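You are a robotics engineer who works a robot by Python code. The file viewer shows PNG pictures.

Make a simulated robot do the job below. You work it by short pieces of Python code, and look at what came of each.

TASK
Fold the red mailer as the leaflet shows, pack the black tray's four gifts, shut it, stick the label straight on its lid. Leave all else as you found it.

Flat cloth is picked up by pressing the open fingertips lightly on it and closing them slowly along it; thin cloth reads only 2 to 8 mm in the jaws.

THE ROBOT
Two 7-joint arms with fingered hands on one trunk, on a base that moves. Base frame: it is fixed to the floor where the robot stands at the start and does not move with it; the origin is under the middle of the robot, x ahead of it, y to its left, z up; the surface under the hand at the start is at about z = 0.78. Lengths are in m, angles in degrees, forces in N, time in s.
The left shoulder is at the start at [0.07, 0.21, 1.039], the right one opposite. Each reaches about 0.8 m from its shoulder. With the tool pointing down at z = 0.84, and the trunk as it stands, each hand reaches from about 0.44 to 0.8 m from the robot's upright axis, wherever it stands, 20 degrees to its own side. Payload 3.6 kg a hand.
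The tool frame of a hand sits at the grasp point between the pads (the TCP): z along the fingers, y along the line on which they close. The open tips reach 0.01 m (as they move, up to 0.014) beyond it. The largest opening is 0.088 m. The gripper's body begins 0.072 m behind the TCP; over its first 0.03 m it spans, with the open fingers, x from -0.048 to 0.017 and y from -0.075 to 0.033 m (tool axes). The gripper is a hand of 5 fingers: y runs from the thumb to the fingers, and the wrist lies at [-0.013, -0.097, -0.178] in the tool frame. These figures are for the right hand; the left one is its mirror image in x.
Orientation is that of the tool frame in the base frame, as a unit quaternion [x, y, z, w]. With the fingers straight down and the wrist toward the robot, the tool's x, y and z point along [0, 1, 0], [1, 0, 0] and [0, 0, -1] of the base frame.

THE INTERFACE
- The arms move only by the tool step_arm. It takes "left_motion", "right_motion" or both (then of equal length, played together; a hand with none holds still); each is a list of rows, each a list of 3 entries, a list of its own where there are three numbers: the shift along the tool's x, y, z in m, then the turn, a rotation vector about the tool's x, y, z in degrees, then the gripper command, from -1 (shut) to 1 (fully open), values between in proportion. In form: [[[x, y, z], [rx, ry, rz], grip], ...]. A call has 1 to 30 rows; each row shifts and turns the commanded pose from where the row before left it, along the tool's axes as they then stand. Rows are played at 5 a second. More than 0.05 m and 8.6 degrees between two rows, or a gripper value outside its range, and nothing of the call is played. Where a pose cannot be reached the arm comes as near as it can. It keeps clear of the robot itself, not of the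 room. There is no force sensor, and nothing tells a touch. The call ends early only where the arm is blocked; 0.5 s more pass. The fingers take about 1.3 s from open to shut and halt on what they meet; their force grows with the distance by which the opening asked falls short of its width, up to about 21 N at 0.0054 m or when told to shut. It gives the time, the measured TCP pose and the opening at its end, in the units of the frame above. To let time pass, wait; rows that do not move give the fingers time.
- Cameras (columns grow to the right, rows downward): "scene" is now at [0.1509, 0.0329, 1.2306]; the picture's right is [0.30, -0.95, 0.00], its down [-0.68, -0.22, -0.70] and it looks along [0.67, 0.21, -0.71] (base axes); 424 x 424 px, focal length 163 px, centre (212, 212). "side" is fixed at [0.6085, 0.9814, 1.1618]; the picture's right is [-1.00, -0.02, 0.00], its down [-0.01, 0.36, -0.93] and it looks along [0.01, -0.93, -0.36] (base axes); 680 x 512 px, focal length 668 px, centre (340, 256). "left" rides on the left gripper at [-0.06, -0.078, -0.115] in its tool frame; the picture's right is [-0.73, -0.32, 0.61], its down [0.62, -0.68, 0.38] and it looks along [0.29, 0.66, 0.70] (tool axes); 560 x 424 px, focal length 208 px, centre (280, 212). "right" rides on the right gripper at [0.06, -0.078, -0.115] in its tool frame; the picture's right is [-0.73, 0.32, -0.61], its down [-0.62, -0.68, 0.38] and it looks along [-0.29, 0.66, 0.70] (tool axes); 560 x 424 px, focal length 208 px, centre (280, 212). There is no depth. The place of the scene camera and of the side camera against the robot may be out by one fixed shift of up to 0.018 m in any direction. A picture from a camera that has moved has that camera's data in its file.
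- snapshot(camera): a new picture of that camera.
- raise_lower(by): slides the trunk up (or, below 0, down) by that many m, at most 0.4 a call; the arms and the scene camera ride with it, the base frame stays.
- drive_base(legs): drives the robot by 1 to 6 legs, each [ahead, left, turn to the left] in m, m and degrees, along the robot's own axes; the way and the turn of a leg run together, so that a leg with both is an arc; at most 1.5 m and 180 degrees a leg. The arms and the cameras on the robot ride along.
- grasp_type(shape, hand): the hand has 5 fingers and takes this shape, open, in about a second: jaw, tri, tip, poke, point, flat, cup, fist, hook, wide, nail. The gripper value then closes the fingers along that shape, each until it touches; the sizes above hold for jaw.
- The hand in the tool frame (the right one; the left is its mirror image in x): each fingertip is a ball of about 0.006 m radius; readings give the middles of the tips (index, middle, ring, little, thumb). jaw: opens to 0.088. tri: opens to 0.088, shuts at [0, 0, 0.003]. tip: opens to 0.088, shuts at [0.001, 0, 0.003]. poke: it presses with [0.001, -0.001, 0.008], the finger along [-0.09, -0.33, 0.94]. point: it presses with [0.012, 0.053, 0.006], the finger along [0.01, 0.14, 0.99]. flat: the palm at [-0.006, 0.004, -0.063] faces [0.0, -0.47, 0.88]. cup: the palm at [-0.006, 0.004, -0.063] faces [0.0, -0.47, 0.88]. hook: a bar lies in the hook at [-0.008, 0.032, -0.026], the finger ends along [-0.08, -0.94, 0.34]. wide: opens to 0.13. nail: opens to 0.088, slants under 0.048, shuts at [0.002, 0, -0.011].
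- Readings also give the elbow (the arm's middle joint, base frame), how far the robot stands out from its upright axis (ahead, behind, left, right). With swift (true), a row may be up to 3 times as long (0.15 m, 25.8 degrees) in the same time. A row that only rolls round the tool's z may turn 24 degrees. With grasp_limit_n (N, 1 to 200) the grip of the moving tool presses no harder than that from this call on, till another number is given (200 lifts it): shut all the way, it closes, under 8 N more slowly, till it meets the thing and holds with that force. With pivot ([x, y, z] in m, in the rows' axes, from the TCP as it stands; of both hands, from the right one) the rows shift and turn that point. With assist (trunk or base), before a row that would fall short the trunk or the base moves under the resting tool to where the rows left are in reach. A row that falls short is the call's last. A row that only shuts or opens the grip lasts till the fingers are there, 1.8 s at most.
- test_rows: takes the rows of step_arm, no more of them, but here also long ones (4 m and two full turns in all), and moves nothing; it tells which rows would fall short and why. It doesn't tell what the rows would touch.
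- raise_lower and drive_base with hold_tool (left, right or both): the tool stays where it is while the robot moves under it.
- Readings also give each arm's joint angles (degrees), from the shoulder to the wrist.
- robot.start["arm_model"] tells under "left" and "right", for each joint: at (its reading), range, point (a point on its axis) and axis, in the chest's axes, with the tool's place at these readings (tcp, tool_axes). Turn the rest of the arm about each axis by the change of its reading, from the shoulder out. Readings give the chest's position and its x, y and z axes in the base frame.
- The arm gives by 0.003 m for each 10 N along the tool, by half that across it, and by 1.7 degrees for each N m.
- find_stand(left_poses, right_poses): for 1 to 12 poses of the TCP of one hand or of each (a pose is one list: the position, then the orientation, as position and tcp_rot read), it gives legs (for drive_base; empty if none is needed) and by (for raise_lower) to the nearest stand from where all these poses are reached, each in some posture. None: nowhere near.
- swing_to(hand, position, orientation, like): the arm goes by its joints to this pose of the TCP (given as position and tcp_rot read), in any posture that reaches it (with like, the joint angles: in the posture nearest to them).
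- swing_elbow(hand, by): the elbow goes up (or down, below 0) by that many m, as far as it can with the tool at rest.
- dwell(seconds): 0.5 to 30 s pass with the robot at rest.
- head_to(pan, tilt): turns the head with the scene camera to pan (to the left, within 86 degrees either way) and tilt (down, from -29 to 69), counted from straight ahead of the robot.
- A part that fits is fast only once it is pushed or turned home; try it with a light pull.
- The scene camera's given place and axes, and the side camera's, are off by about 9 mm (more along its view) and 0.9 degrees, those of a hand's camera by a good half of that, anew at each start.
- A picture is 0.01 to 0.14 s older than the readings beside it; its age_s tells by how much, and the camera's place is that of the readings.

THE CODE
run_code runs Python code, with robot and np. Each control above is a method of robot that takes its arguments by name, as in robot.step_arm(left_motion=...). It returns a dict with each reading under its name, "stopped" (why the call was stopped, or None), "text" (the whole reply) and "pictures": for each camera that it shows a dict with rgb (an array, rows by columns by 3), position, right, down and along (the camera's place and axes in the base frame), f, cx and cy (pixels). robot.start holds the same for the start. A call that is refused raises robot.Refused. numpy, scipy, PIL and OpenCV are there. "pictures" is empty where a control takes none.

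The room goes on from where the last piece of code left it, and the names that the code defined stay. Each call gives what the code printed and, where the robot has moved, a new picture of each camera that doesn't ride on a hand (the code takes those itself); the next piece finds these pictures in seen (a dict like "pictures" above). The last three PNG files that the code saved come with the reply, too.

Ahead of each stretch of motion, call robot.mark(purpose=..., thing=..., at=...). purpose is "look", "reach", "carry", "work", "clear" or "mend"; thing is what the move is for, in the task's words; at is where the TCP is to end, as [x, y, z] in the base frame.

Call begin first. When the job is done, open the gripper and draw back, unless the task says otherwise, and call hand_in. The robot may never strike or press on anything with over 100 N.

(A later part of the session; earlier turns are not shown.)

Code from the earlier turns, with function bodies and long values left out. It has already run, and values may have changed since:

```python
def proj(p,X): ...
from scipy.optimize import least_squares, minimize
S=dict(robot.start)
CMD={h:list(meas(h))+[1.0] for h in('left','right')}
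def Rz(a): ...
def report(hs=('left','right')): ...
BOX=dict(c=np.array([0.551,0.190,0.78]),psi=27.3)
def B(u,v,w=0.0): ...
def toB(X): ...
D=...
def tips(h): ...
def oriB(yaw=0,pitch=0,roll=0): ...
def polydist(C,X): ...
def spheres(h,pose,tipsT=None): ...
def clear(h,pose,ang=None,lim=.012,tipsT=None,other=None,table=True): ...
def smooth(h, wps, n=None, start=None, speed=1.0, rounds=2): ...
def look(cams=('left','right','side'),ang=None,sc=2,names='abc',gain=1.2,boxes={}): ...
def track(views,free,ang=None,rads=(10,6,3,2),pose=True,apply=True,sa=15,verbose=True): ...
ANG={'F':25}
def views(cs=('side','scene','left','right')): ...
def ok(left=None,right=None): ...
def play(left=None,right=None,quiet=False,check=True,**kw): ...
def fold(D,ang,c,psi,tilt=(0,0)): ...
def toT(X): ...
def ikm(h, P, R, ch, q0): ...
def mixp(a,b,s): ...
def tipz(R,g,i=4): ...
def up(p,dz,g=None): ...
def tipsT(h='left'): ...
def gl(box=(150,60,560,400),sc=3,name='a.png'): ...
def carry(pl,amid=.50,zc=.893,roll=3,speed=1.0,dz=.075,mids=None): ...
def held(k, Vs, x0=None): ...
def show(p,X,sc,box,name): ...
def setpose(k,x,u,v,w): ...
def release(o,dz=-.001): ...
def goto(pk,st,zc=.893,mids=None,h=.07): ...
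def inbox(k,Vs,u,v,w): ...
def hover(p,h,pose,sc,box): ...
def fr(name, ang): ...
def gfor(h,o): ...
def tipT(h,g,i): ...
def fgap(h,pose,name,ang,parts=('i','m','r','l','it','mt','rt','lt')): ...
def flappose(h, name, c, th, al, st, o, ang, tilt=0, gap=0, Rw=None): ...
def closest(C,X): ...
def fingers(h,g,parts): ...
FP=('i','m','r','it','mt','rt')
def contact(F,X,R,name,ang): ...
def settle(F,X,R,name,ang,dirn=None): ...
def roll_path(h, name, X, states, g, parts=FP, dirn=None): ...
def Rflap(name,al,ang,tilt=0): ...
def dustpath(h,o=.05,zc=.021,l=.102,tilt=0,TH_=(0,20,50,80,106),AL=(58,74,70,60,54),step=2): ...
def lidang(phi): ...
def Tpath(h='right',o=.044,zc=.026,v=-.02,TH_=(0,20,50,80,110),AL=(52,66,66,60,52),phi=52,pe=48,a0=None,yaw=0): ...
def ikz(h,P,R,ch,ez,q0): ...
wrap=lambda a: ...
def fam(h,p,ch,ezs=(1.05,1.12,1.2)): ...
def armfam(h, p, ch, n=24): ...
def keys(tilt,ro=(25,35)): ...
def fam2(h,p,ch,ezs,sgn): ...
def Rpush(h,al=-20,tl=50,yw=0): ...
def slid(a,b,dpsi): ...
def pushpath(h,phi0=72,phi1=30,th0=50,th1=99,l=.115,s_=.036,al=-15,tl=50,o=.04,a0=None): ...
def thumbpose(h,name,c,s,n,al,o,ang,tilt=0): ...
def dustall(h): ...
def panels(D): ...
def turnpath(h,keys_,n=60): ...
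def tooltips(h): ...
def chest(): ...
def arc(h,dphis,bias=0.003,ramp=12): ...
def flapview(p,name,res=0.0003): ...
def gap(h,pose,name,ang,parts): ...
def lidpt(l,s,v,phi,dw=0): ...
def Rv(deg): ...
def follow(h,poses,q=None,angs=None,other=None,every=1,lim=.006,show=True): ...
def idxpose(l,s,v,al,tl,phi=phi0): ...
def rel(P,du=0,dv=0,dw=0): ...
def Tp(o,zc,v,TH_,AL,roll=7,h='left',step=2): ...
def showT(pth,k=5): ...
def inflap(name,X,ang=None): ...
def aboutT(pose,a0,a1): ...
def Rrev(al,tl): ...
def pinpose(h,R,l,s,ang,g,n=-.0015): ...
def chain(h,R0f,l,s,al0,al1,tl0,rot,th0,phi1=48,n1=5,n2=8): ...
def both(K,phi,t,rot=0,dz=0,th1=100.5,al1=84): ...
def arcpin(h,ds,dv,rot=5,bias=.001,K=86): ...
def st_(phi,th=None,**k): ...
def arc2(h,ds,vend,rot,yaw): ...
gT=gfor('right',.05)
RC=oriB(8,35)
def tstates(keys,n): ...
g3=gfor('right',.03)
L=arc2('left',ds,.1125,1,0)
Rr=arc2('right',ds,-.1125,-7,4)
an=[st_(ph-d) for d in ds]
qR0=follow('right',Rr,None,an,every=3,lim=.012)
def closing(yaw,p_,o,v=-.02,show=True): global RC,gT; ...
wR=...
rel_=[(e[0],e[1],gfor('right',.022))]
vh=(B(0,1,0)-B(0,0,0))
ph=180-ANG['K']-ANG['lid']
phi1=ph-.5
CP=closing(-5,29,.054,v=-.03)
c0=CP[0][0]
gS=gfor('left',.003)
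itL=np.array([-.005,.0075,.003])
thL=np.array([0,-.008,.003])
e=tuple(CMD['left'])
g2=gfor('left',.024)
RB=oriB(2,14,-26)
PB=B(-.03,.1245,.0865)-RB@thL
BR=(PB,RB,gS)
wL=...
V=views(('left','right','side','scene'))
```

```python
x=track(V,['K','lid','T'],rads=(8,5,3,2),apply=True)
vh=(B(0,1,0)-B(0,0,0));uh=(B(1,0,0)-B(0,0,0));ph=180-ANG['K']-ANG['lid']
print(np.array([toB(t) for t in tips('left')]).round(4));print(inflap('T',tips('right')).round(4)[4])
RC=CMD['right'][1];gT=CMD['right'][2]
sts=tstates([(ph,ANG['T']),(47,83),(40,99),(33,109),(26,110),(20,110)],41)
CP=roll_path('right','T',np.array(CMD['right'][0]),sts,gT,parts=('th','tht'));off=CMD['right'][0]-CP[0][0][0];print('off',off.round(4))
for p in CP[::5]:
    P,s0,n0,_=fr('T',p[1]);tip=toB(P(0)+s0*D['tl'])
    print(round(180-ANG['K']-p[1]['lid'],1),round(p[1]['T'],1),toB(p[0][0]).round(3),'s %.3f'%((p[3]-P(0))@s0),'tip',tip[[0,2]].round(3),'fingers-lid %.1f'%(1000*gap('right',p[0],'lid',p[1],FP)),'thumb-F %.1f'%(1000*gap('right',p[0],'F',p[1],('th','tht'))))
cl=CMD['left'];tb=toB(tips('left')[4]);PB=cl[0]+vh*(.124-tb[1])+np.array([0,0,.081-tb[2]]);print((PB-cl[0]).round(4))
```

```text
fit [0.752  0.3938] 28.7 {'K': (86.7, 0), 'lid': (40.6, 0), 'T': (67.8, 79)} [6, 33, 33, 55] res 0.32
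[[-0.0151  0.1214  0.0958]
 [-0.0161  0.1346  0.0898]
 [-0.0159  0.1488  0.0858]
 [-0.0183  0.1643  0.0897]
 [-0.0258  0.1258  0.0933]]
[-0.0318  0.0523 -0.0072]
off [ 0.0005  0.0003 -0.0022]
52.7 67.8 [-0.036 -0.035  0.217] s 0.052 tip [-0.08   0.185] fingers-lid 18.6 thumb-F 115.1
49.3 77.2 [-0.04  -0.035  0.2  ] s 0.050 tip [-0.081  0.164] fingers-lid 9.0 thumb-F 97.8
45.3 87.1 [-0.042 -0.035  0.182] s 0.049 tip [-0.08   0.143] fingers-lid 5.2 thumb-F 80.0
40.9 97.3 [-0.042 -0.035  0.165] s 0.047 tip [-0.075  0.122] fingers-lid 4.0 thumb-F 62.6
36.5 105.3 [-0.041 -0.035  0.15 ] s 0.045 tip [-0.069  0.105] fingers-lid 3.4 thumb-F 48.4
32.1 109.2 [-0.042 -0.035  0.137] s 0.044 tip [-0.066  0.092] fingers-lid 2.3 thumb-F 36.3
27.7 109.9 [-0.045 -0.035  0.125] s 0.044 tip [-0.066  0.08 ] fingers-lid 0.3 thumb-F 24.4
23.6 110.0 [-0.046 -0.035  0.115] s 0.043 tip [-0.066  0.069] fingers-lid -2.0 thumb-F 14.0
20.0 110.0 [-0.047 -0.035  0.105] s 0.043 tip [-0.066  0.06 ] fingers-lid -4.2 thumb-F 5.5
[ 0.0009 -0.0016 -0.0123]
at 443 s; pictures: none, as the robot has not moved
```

```python
sts=[(a,Rv(np.interp(i,(15,40),(0,4)))@R) for i,(a,R) in enumerate(sts)]
CP=roll_path('right','T',np.array(CMD['right'][0]),sts,gT,parts=('th','tht'));print([round(1000*float(gap('right',p[0],'lid',p[1],FP)),1) for p in CP[::5]])
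rows=[(p[0][0]+off*.6,p[0][1],gT) for p in CP]
robot.mark(purpose='work',thing='left wall of the mailer (hold the box)',at=PB.tolist())
play([mixp(tuple(cl),(PB,cl[1],cl[2]),.6),(PB,cl[1],cl[2])])
robot.mark(purpose='work',thing='tuck flap and lid',at=rows[25][0].tolist())
play(None,rows[3:26:3]+[rows[25]]);report(['left'])
ANG.update(CP[25][1])
V=views(('left','right','side','scene'))
x=track(V,['K','lid','T'],apply=False)
look(('left','right','side'),ANG,boxes={'side':(40,120,420,500)})
```

```text
[18.6, 9.0, 5.2, 4.0, 3.7, 3.0, 1.5, -0.2, -1.7]
left pos [0.6711 0.4909 0.8702] err mm [-0.7 -0.2  3.1] deg [ 0.  -0.1  0.1] open 0.0032 q [ 15.  31. -32.  98.   8. -44.  65.]
right pos [0.7306 0.3405 0.9218] err mm [-1.1 -2.6  1.7] deg [-0.2 -0.2 -0.1] open 0.0535 q [  23.    9.  -48.   96.  150.   59. -123.]
left pos [0.672  0.4906 0.8695] err mm [ 0.2 -0.5  2.4] deg [ 0.2 -0.   0.2] open 0.0033 q [ 15.  31. -33.  98.   8. -43.  65.]
fit [0.7651 0.3894] 32.1 {'K': (85.2, 0), 'lid': (69.5, 0), 'T': (103.3, 33)} [0, 14, 1, 101] res 0.79
at 447 s; pictures: scene, side, a.png, b.png, c.png
```

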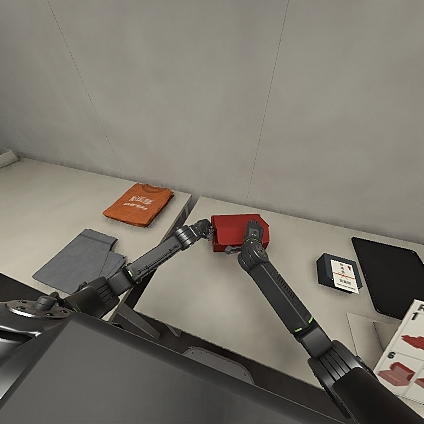

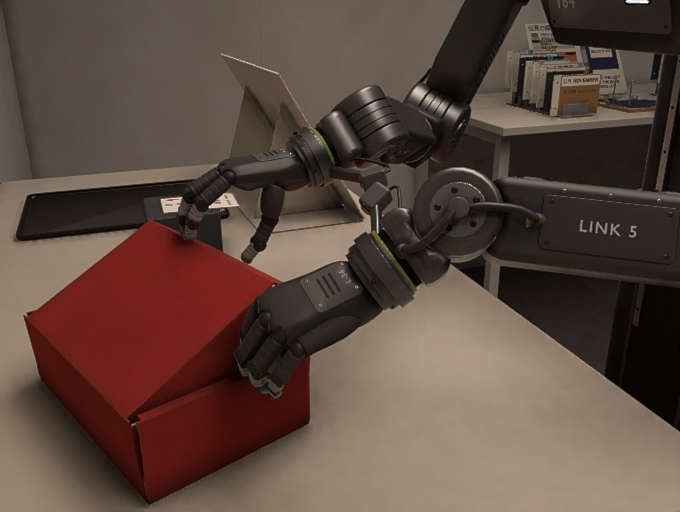

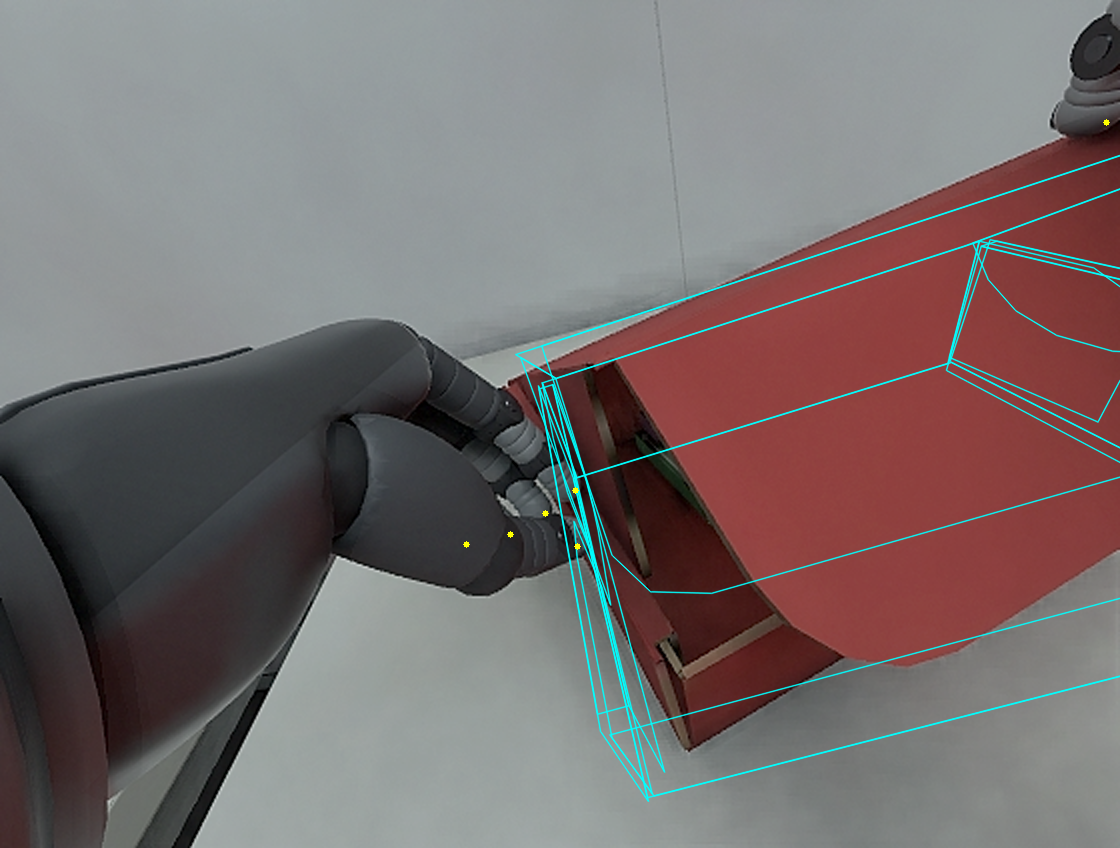

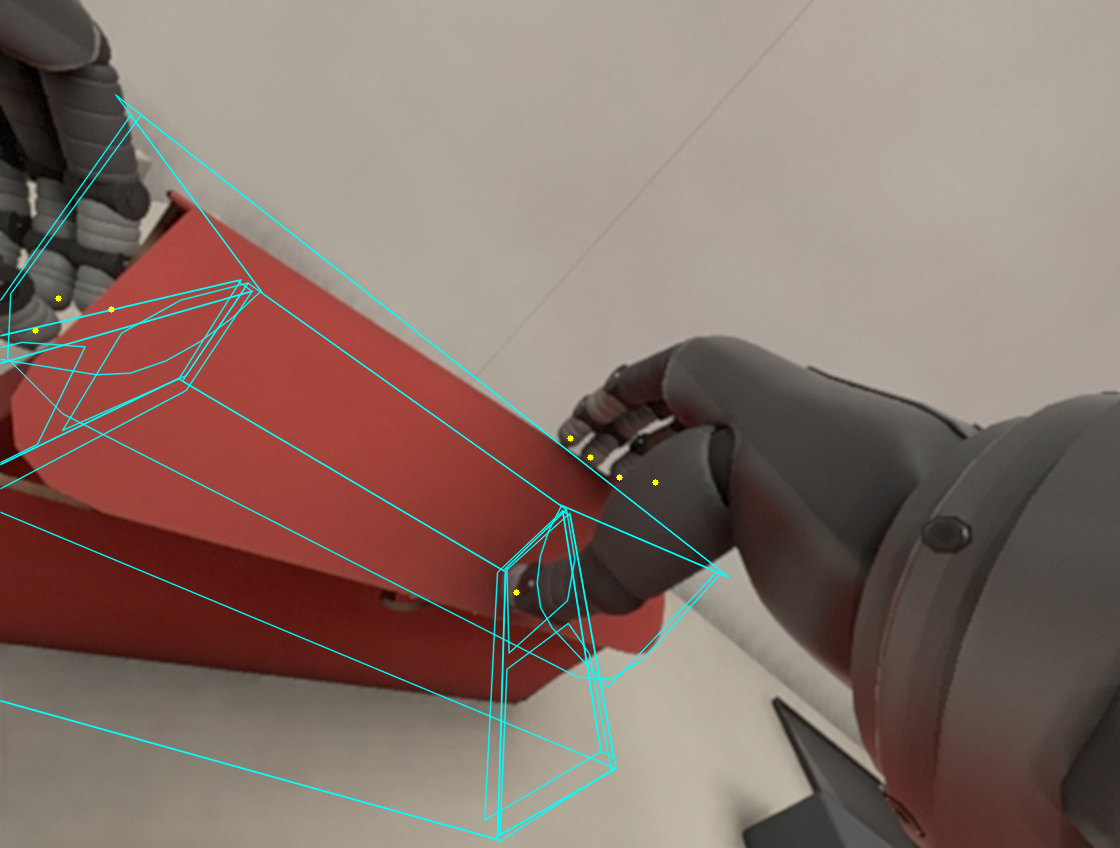

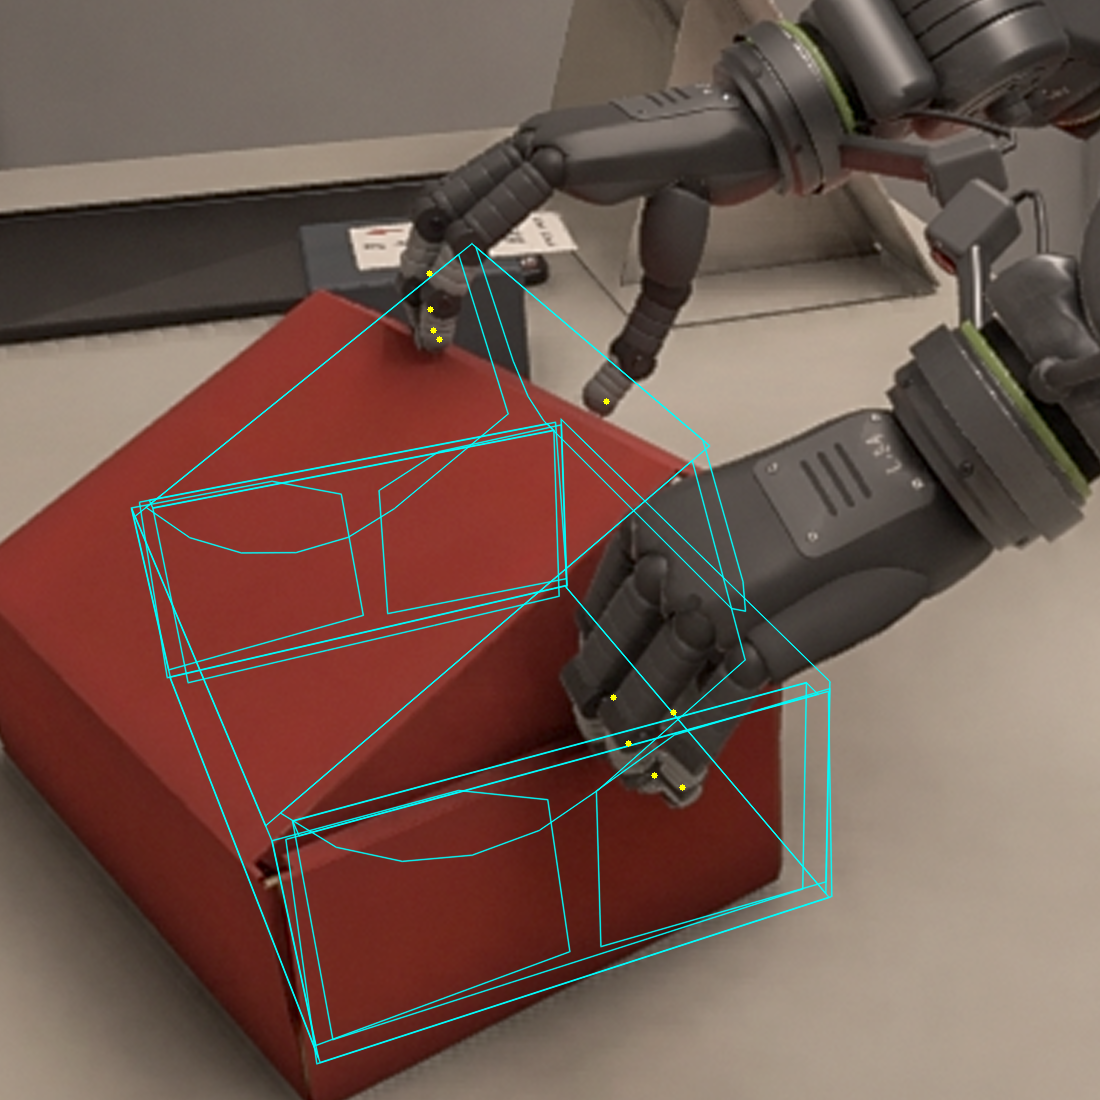

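```python
ps=V[2]
def cornerfit(obs,x0):
    def f(x): return np.concatenate([proj(p,np.r_[x[:2],BOX['c'][2]]+Rz(x[2])@np.array(X))-uv for p,X,uv in obs])
    s=least_squares(f,x0);print(s.x.round(4),s.fun.round(1));BOX['c'][:2]=s.x[:2];BOX['psi']=s.x[2]
cornerfit([(ps,(.0846,.1275,-.003),(148.5,503)),(ps,(-.083,.1275,-.003),(309,423)),(ps,(.0846,-.124,-.003),(38.5,373)),(V[1],(-.0846,-.124,-.003),(518/2,703/2))],[.78,.4,42])
x=track(V,['K','lid','T'],ang=dict(ANG,K=86,lid=62,T=72),rads=(10,6,4,2),apply=True)
vh=(B(0,1,0)-B(0,0,0));uh=(B(1,0,0)-B(0,0,0));ph=180-ANG['K']-ANG['lid'];print(ph,toT(BOX['c']))
print(np.array([toB(t) for t in tips('left')]).round(4));print(inflap('T',tips('right')).round(4));print(inflap('lid',tips('right')).round(4))
look(('left','right','side'),ANG,boxes={'side':(0,150,380,512)})
```

```text
[ 0.7848  0.4081 42.2539] [-1.4  0.8 -0.4 -1.9  0.4  6.7  1.7  3.6]
fit [0.7876 0.4042] 41.9 {'K': (86.0, 0), 'lid': (67.0, 0), 'T': (61.4, 51)} [0, 10, 33, 112] res 0.56
27.020441305008674 [ 0.452 -0.303]
[[-0.022   0.1336  0.0882]
 [-0.0178  0.1467  0.0802]
 [-0.0162  0.1616  0.0772]
 [-0.015   0.1772  0.0812]
 [-0.0375  0.1418  0.0805]]
[[-0.0148 -0.0044 -0.0027]
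 [-0.0269 -0.0006 -0.0046]
 [-0.0411  0.0037 -0.0105]
 [-0.0517  0.0035 -0.0224]
 [-0.0005  0.0621 -0.0068]]
[[-0.0148  0.1616 -0.0052]
 [-0.0269  0.165  -0.0028]
 [-0.0411  0.1722 -0.0018]
 [-0.0517  0.1826 -0.0076]
 [-0.0005  0.197   0.0512]]
at 447 s; pictures: a.png, b.png, c.png
```

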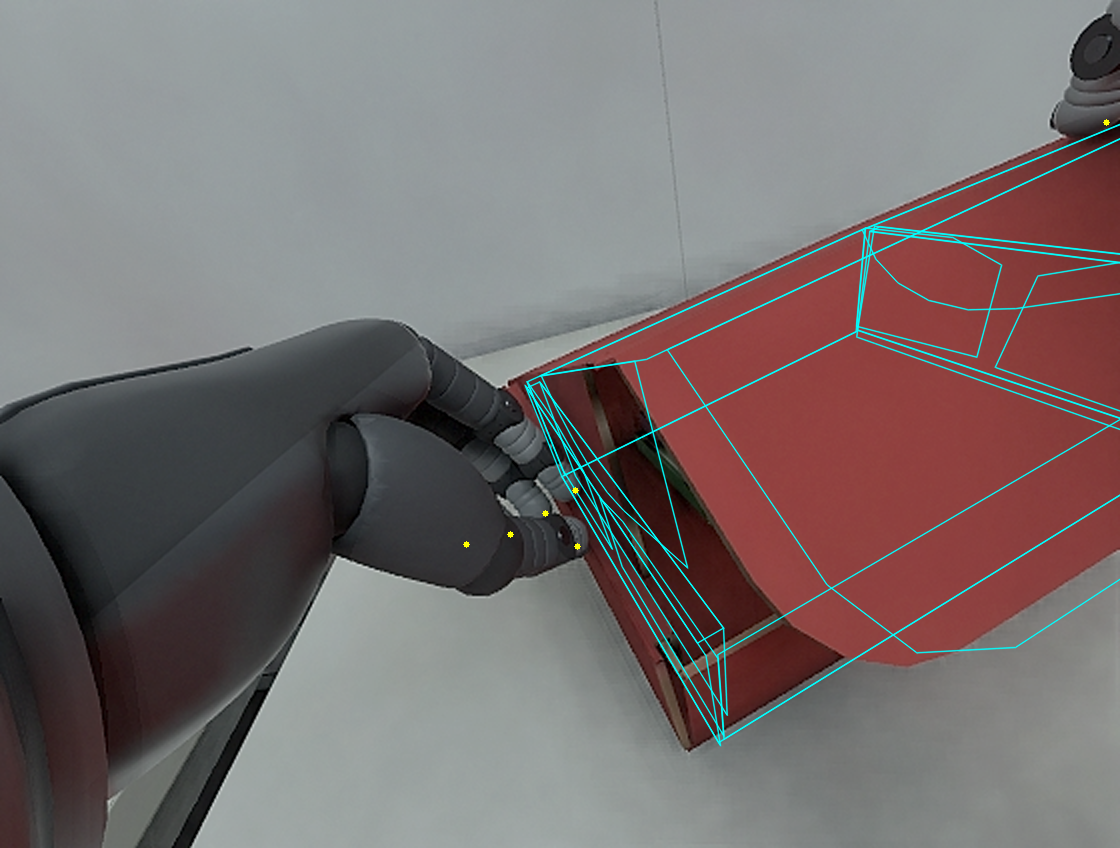

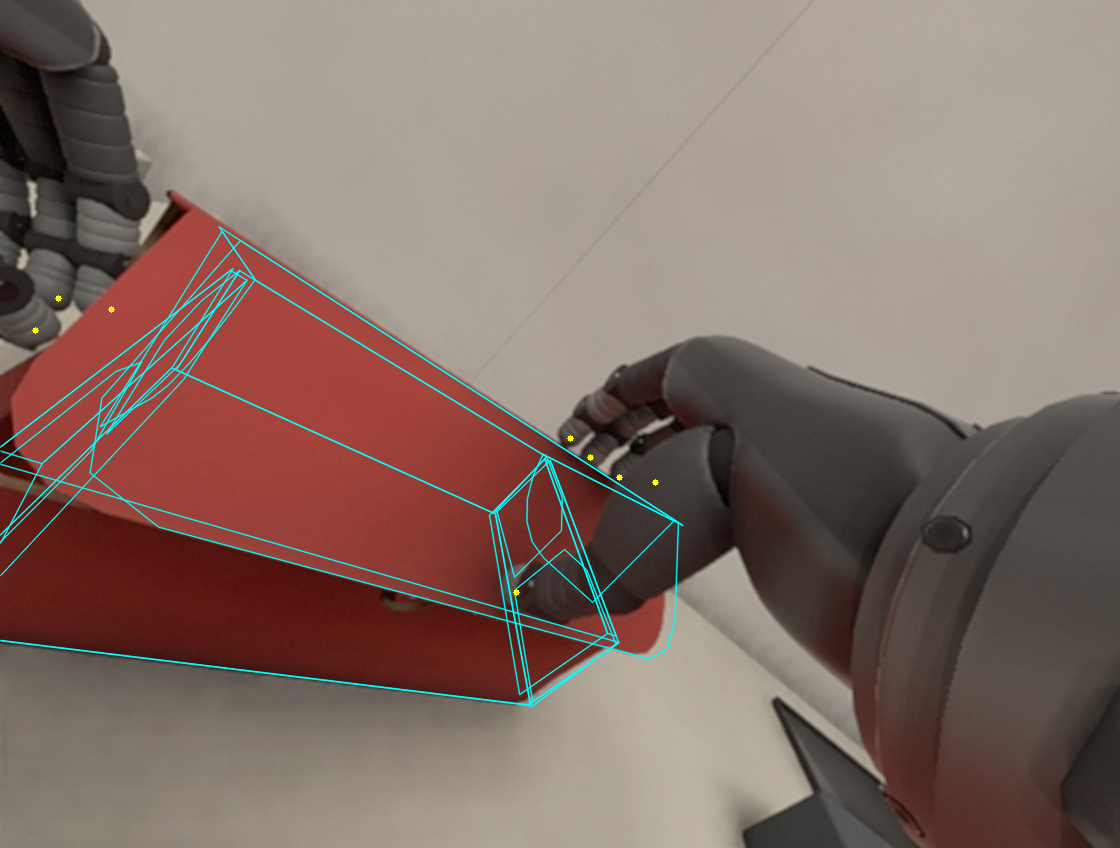

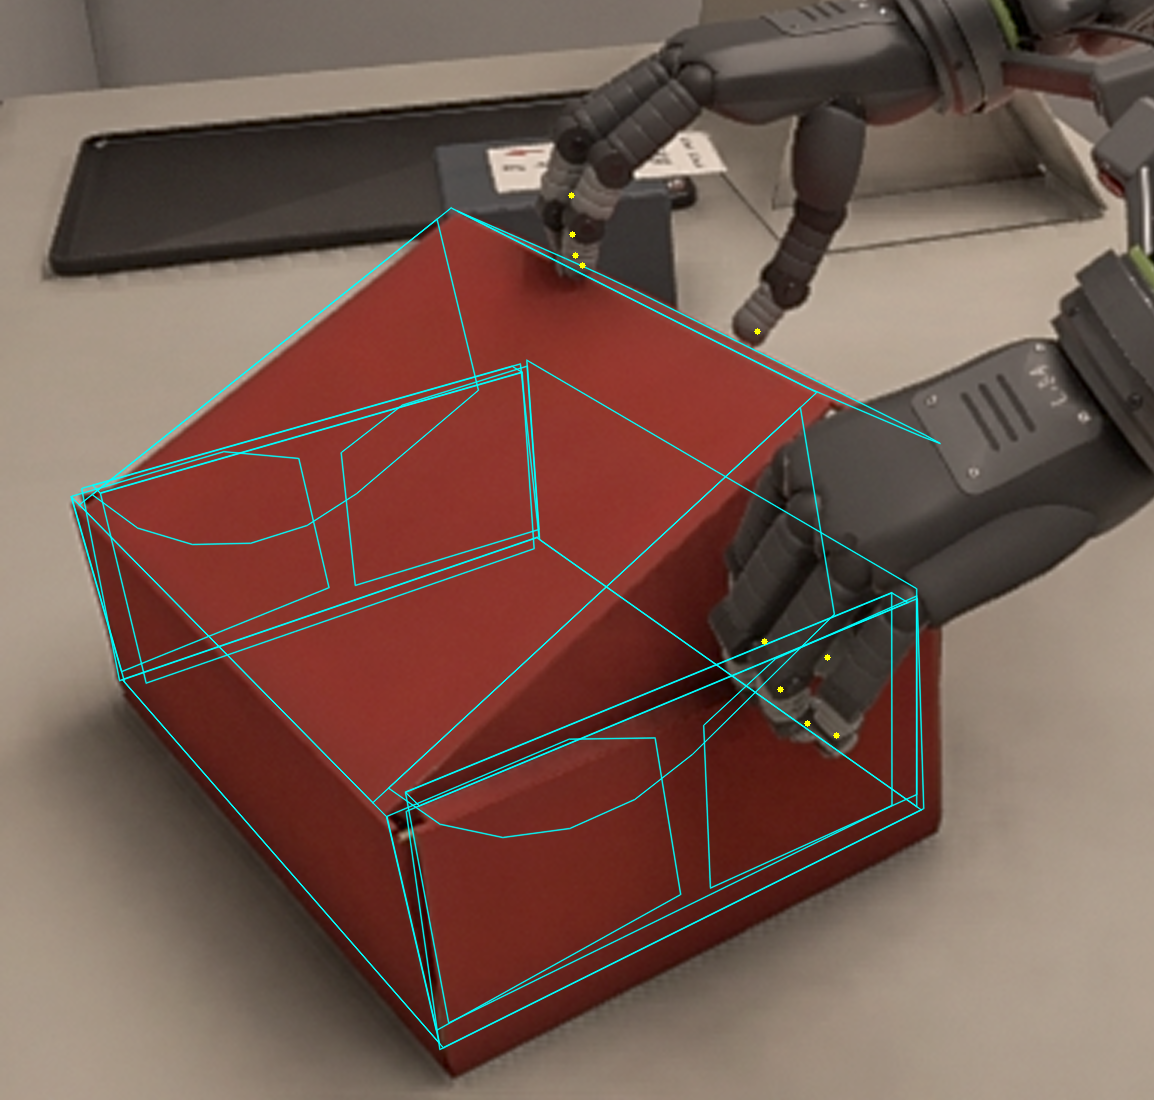

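```python
cornerfit([(ps,(.0846,.1255,-.003),(148.5,503.5)),(ps,(-.083,.1275,-.003),(309,423)),(ps,(.0846,-.124,-.003),(41,377)),(V[1],(-.0846,-.124,-.003),(518/2,703/2)),(V[0],(-.0846,.1231,-.003),(689/2,750/2))],[.78,.41,42])
x=track(V,['K','lid','T'],ang=dict(ANG,K=86,lid=67,T=63),rads=(5,3,2),apply=False)
x=track(V,['K','lid','T'],ang=dict(ANG,K=86,lid=67,T=63),rads=(8,5,3,2),apply=True,pose=False)
vh=(B(0,1,0)-B(0,0,0));uh=(B(1,0,0)-B(0,0,0));ph=180-ANG['K']-ANG['lid'];print(ph,toT(BOX['c']))
print(np.array([toB(t) for t in tips('left')]).round(4));print(inflap('T',tips('right')).round(4)[4]);print(inflap('lid',tips('right')).round(4))
look(('left','right','side'),ANG,boxes={'side':(0,150,380,512)})
```

```text
[ 0.7828  0.4131 41.3186] [-4.9  3.7  0.6  2.7 -0.8  4.  -2.2  3.3  4.8  2.5]
fit [0.7822 0.4126] 41.2 {'K': (88.8, 0), 'lid': (63.7, 0), 'T': (63.5, 64)} [6, 23, 26, 94] res 0.64
fit [0.7828 0.4131] 41.3 {'K': (89.1, 0), 'lid': (63.5, 0), 'T': (63.1, 64)} [6, 25, 23, 93] res 0.74
27.3854440915198 [ 0.451 -0.293]
[[-0.0257  0.1236  0.0882]
 [-0.0216  0.1367  0.0802]
 [-0.0202  0.1516  0.0772]
 [-0.0191  0.1672  0.0812]
 [-0.0412  0.1315  0.0805]]
[-0.0115  0.0614 -0.0066]
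[[-0.0252  0.1597 -0.0049]
 [-0.0373  0.1631 -0.0026]
 [-0.0517  0.1701 -0.0016]
 [-0.0623  0.1804 -0.0074]
 [-0.0115  0.1949  0.0518]]
at 447 s; pictures: a.png, b.png, c.png
```

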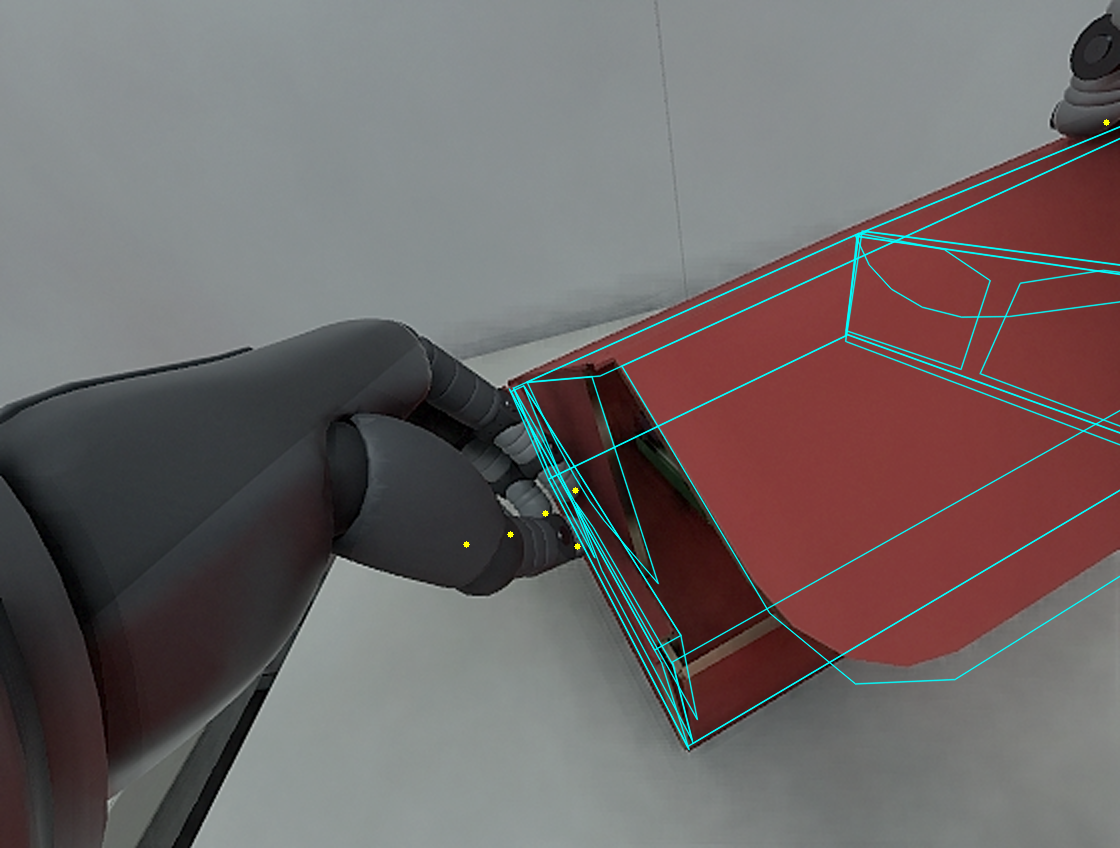

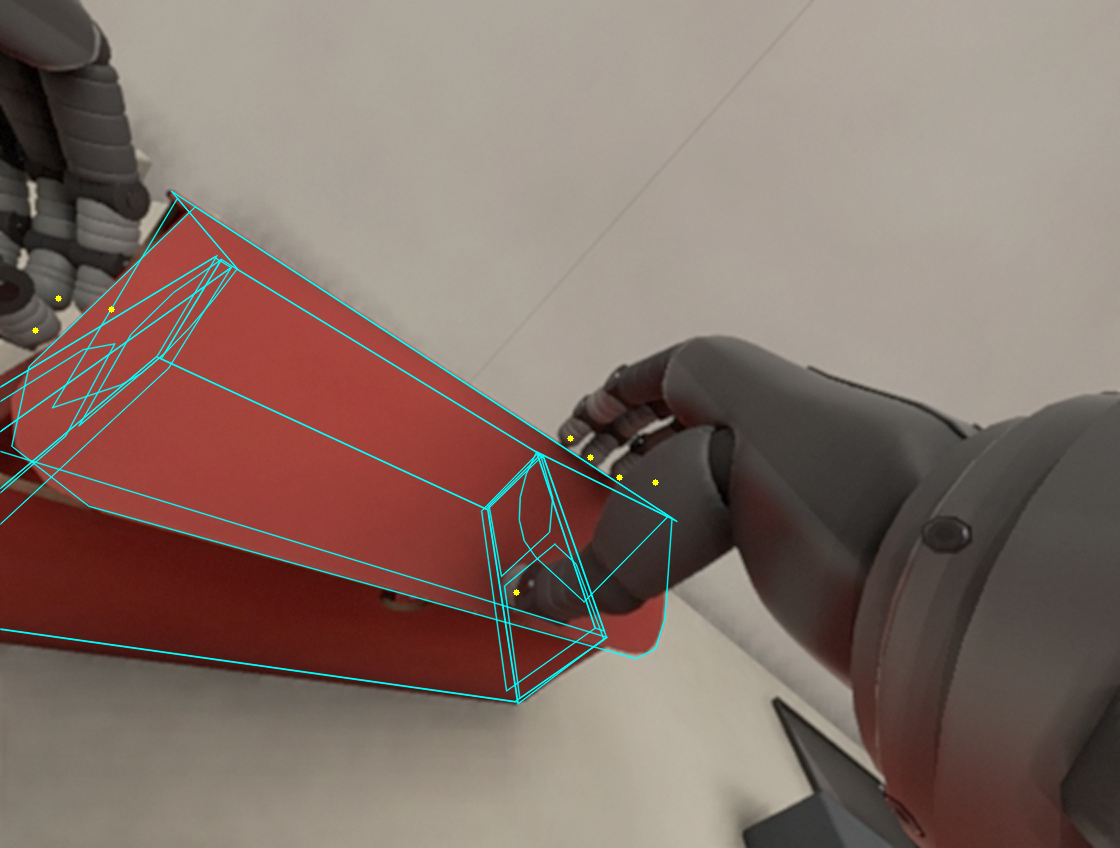

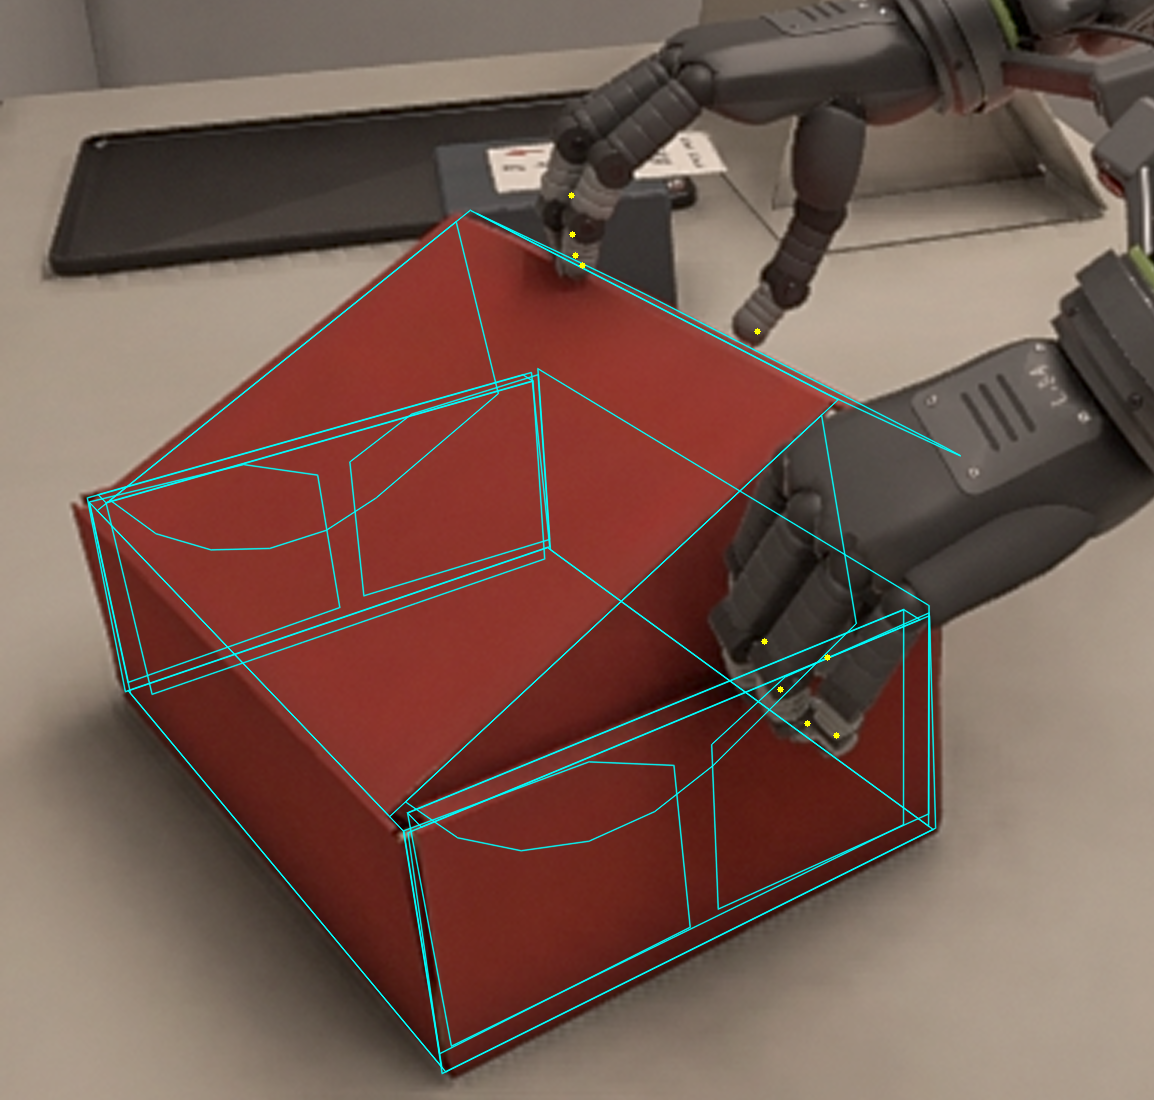

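```python
def stoppose(yaw,p_,roll,o,v,wth):
    R=oriB(yaw,p_,roll);g=gfor('left',o);X=B(.11,v,wth)-R@tipT('left',g,4)
    for i in range(30):
        e=min(gap('left',(X,R,g),'K',ANG,k) for k in(('th','tht'),('i','it')));X=X-uh*e*.9
    return (X,R,g)
cl=tuple(CMD['left']);cr=tuple(CMD['right']);a42=st_(42,63)
for yaw,p_,roll in((-90,20,-3),(-88,30,0),(-75,25,0)):
    SP=stoppose(yaw,p_,roll,.08,.065,.016)
    print(yaw,p_,roll,'gaps',[round(1000*float(gap('left',SP,'K',ANG,k)),1) for k in(('th',),('tht',),('i',),('it',))],np.array([toB(SP[0]+SP[1]@tipT('left',SP[2],i)) for i in(0,4)]).round(3).tolist())
    w=smooth('left',[(rel(cl[0],0,.02,.025),cl[1],cl[2]),(B(.06,.15,.13),mixp(cl,SP,.55)[1],SP[2]),(rel(SP[0],.012,.01,.085),SP[1],SP[2]),(rel(SP[0],.008,0,.0),SP[1],SP[2])])
    follow('left',w+[SP],None,a42,other=cr,every=4,lim=.008)
```

```text
-90 20 -3 gaps [0.0, 3.8, 0.3, 0.7] [[0.093, -0.021, 0.047], [0.096, 0.065, 0.016]]
0 [-0.025  0.149  0.107] [ 18  37 -33  99  16 -42  61]  {} []
4 [0.037 0.149 0.124] [ 39  41 -48  75  83 -27 -12]  {} []
8 [0.086 0.087 0.123] [ 64  13 -48  11 114 -56 -84] e6.8 {} []
12 [0.105 0.023 0.033] [  58    5  -52   11  115  -36 -101] e62.3 {'table': [0.014, 0.115]} []
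13 [0.097 0.023 0.033] [  58    5  -52   11  115  -37 -101] e57.9 {'table': [0.014, 0.114]} ['K~th 1', 'lid~th 2']
-88 30 0 gaps [-0.0, 7.1, 4.9, 4.8] [[0.098, -0.014, 0.061], [0.1, 0.065, 0.016]]
0 [-0.025  0.149  0.107] [ 17  37 -33  99  15 -41  62]  {} []
4 [0.037 0.149 0.124] [ 39  43 -52  76  88 -19 -15]  {} []
8 [0.089 0.089 0.127] [ 62  14 -46  11 124 -56 -93] e4.2 {} []
12 [0.109 0.026 0.04 ] [  57    6  -49   11  126  -37 -111] e60.1 {'table': [0.014, 0.109]} []
13 [0.101 0.026 0.04 ] [  57    6  -49   11  126  -38 -111] e55.8 {'table': [0.014, 0.108]} ['K~th 2', 'lid~th 2']
-75 25 0 gaps [-0.0, 8.4, 23.0, 24.6] [[0.118, -0.016, 0.054], [0.102, 0.065, 0.016]]
0 [-0.023  0.15   0.108] [ 18  37 -33  99  15 -42  61]  {} []
4 [0.053 0.142 0.127] [ 41  40 -51  72  82 -23 -14]  {} []
8 [0.119 0.042 0.111] [ 63   8 -53  11 123 -39 -93] e23.8 {} []
11 [0.112 0.026 0.036] [  57    4  -50   11  126  -29 -104] e46.1 {'table': [0.014, 0.106]} ['K~th 2', 'lid~cam -0', 'Dl~cam -2']
at 447 s; pictures: none, as the robot has not moved
```

```python
geos=[{k:v[0]-v[2]*.0015 for k,v in fold(D,st_(p,t,K=89),BOX['c'],BOX['psi'])[0].items() if k in('lid','Dl','T','Sl','Rl','K')} for p,t in((48,63),(35,105),(15,100))]
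def evalstop(yaw,p_,roll,o,v,w,q0):
    R=oriB(yaw,p_,roll);g=gfor('left',o);X=B(.095,v,w)-R@tipT('left',g,0)
    for i in range(6): X=X-uh*gap('left',(X,R,g),'K',ANG,('i','it'))
    C,r,n=spheres('left',(X,R,g));n=np.array(n);ni=(n!='i')&(n!='it');d=1
    for G in geos:
        for k,Y in G.items():
            dd=polydist(C,Y)-r-.0015;d=min(d,(dd[ni] if k=='K' else dd+np.where(ni,0,.004)).min())
    tb=(C[:,2]-r).min()-.7805
    return (X,R,g),d,tb
qL0=np.array(S['left_joint angles'],float);res=[]
import itertools
for yaw,p_,roll,o,v in itertools.product((-30,-42,-55),(-10,5,20),(-45,-30,-15),(.088,.11),(.07,.085,.1)):
    SP,d,tb=evalstop(yaw,p_,roll,o,v,.05,qL0)
    if d>.004 and tb>.008:
        q,e=ikm('left',SP[0],SP[1],chest(),np.array([45,40,-55,65,85,-30,-10.]));res.append((v,yaw,p_,roll,o,round(d*1000),round(tb*1000),round(e,1),q.round(0).astype(int).tolist()))
res=[r for r in res if r[7]<.5];res.sort(key=lambda r:(r[0],-r[8][3]))
for v in(.07,.085,.1):
    for r in [r for r in res if r[0]==v][:7]: print(r)
```

```text
(0.07, -42, -10, -15, 0.11, 7, 40, np.float64(0.4), [64, 10, -60, 12, 89, -52, -32])
(0.085, -30, 5, -30, 0.11, 7, 33, np.float64(0.0), [45, 27, -55, 48, 93, -31, -11])
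(0.085, -42, 20, -15, 0.088, 4, 13, np.float64(0.0), [41, 25, -48, 48, 95, -22, -38])
(0.085, -42, 5, -15, 0.11, 6, 35, np.float64(0.0), [49, 26, -58, 46, 86, -35, -20])
(0.085, -42, 5, -15, 0.088, 8, 37, np.float64(0.0), [51, 24, -57, 42, 86, -36, -22])
(0.085, -30, 5, -45, 0.11, 5, 27, np.float64(0.0), [46, 18, -36, 27, 108, -45, -35])
(0.085, -42, -10, -15, 0.11, 9, 40, np.float64(0.0), [61, 15, -59, 22, 85, -53, -27])
(0.085, -30, -10, -30, 0.11, 6, 33, np.float64(0.0), [58, 15, -51, 19, 93, -53, -24])
(0.1, -30, 5, -15, 0.11, 4, 35, np.float64(0.0), [45, 31, -57, 59, 60, -32, 14])
(0.1, -30, 5, -15, 0.088, 7, 37, np.float64(0.0), [47, 30, -59, 57, 62, -32, 13])
(0.1, -30, 20, -30, 0.11, 4, 8, np.float64(0.0), [34, 26, -44, 52, 96, -16, -24])
(0.1, -30, 5, -30, 0.11, 7, 33, np.float64(0.0), [44, 29, -54, 49, 94, -31, -12])
(0.1, -42, 20, -15, 0.088, 4, 13, np.float64(0.0), [40, 27, -48, 49, 98, -22, -40])
(0.1, -42, 5, -15, 0.11, 6, 35, np.float64(0.0), [48, 28, -57, 48, 87, -35, -21])
(0.1, -30, -10, -15, 0.11, 7, 40, np.float64(0.0), [56, 26, -65, 46, 76, -47, 3])
at 447 s; pictures: none, as the robot has not moved
```

```python
SP,d,tb=evalstop(-41,6,-15,.088,.086,.05,qL0);print(d,tb,toB(SP[0]).round(4),toB(SP[0]+SP[1]@tipT('left',SP[2],4)).round(4))
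wL=smooth('left',[(rel(cl[0],0,.022,.016),cl[1],cl[2]),(B(.035,.19,.085),mixp(cl,SP,.6)[1],SP[2]),(rel(SP[0],.014,.055,.004),SP[1],SP[2]),(rel(SP[0],.007,0,0),SP[1],SP[2])],n=12)
n=len(wL);RC2=oriB(-12,27);wR=[];an=[]
for t in np.linspace(0,1,n+1)[1:]:
    t1=min(1,t*1.6);a=st_(27.4+(42-27.4)*t1,63+2*t1);P,s0,n0,_=fr('T',a);R=mixp(cr,(cr[0],RC2,gT),t)[1]
    wR.append((P(-.0115+.055*t**1.3)+s0*(.0614-.015*t1)-n0*.0075-R@tooltips('right')[4],R,gT));an.append(a)
follow('left',wL,None,an,other=wR,every=2,lim=.008);follow('right',wR,None,an,every=3,lim=.008);print(ok(wL,wR))
```

```text
0.007199564732862762 0.03539822264735348 [0.0572 0.1215 0.0456] [0.0192 0.1523 0.0394]
0 [-0.03   0.15   0.095] [ 15  35 -32  99  12 -43  64]  {} []
2 [-0.008  0.167  0.094] [ 22  40 -37  93  26 -37  54]  {} []
4 [0.014 0.179 0.09 ] [ 30  43 -45  85  43 -32  38]  {} []
6 [0.039 0.186 0.079] [ 38  42 -50  72  65 -31  12]  {} []
8 [0.061 0.179 0.059] [ 44  33 -48  54  81 -37 -17]  {} []
10 [0.067 0.143 0.047] [ 48  25 -48  42  83 -38 -26]  {'table': [0.039, 0.122]} []
11 [0.064 0.121 0.046] [ 49  22 -49  40  81 -37 -24]  {'table': [0.038, 0.12]} ['K~it 8']
0 [-0.084 -0.018  0.147] [  16   -1  -36   96  148   54 -137]  {} ['lid~mt -2', 'T~mt -2']
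3 [-0.072 -0.006  0.168] [  19   -3  -36   95  151   57 -141]  {} ['lid~mt 5', 'T~tht -1']
6 [-0.057  0.009  0.187] [  22   -6  -35   94  153   59 -145]  {} ['T~tht -1']
9 [-0.054  0.025  0.19 ] [  23   -8  -36   92  154   60 -145]  {} ['T~tht -1']
11 [-0.054  0.037  0.189] [  23   -9  -37   92  154   60 -145]  {} ['T~tht -1']
OK
at 447 s; pictures: scene, side
```

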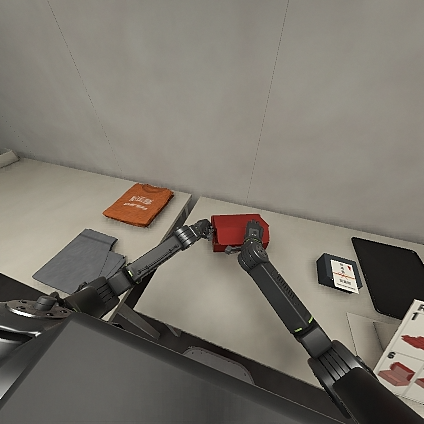

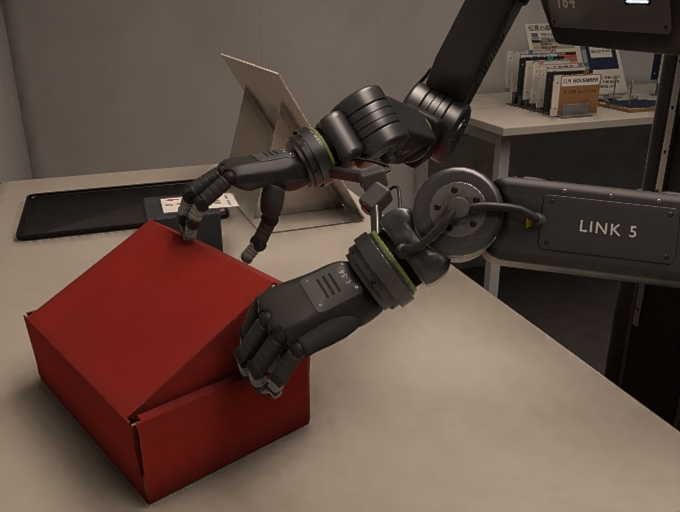

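```python
robot.mark(purpose='mend',thing='back wall of the mailer (stop it from swinging)',at=wL[-1][0].tolist())
play(wL,wR)
ANG.update(an[-1])
V=views(('left','right','side','scene'))
x=track(V,['K','lid','T'],apply=False)
look(('left','right','side'),ANG,boxes={'side':(0,100,412,512)})
```

```text
left pos [0.7502 0.5472 0.8295] err mm [-0.6  0.5  0.4] deg [ 0.1 -0.1  0.2] open 0.0885 q [ 50.  25. -56.  44.  84. -35. -20.]
right pos [0.7181 0.4047 0.9736] err mm [ 0.4 -0.8  0.7] deg [ 0.3  0.  -0.2] open 0.0529 q [  31.    1.  -50.   93.  160.   66. -132.]
fit [0.7786 0.4105] 42.0 {'K': (85.2, 0), 'lid': (53.2, 0), 'T': (61.7, 62)} [0, 39, 17, 46] res 0.22
at 450 s; pictures: scene, side, a.png, b.png, c.png
```

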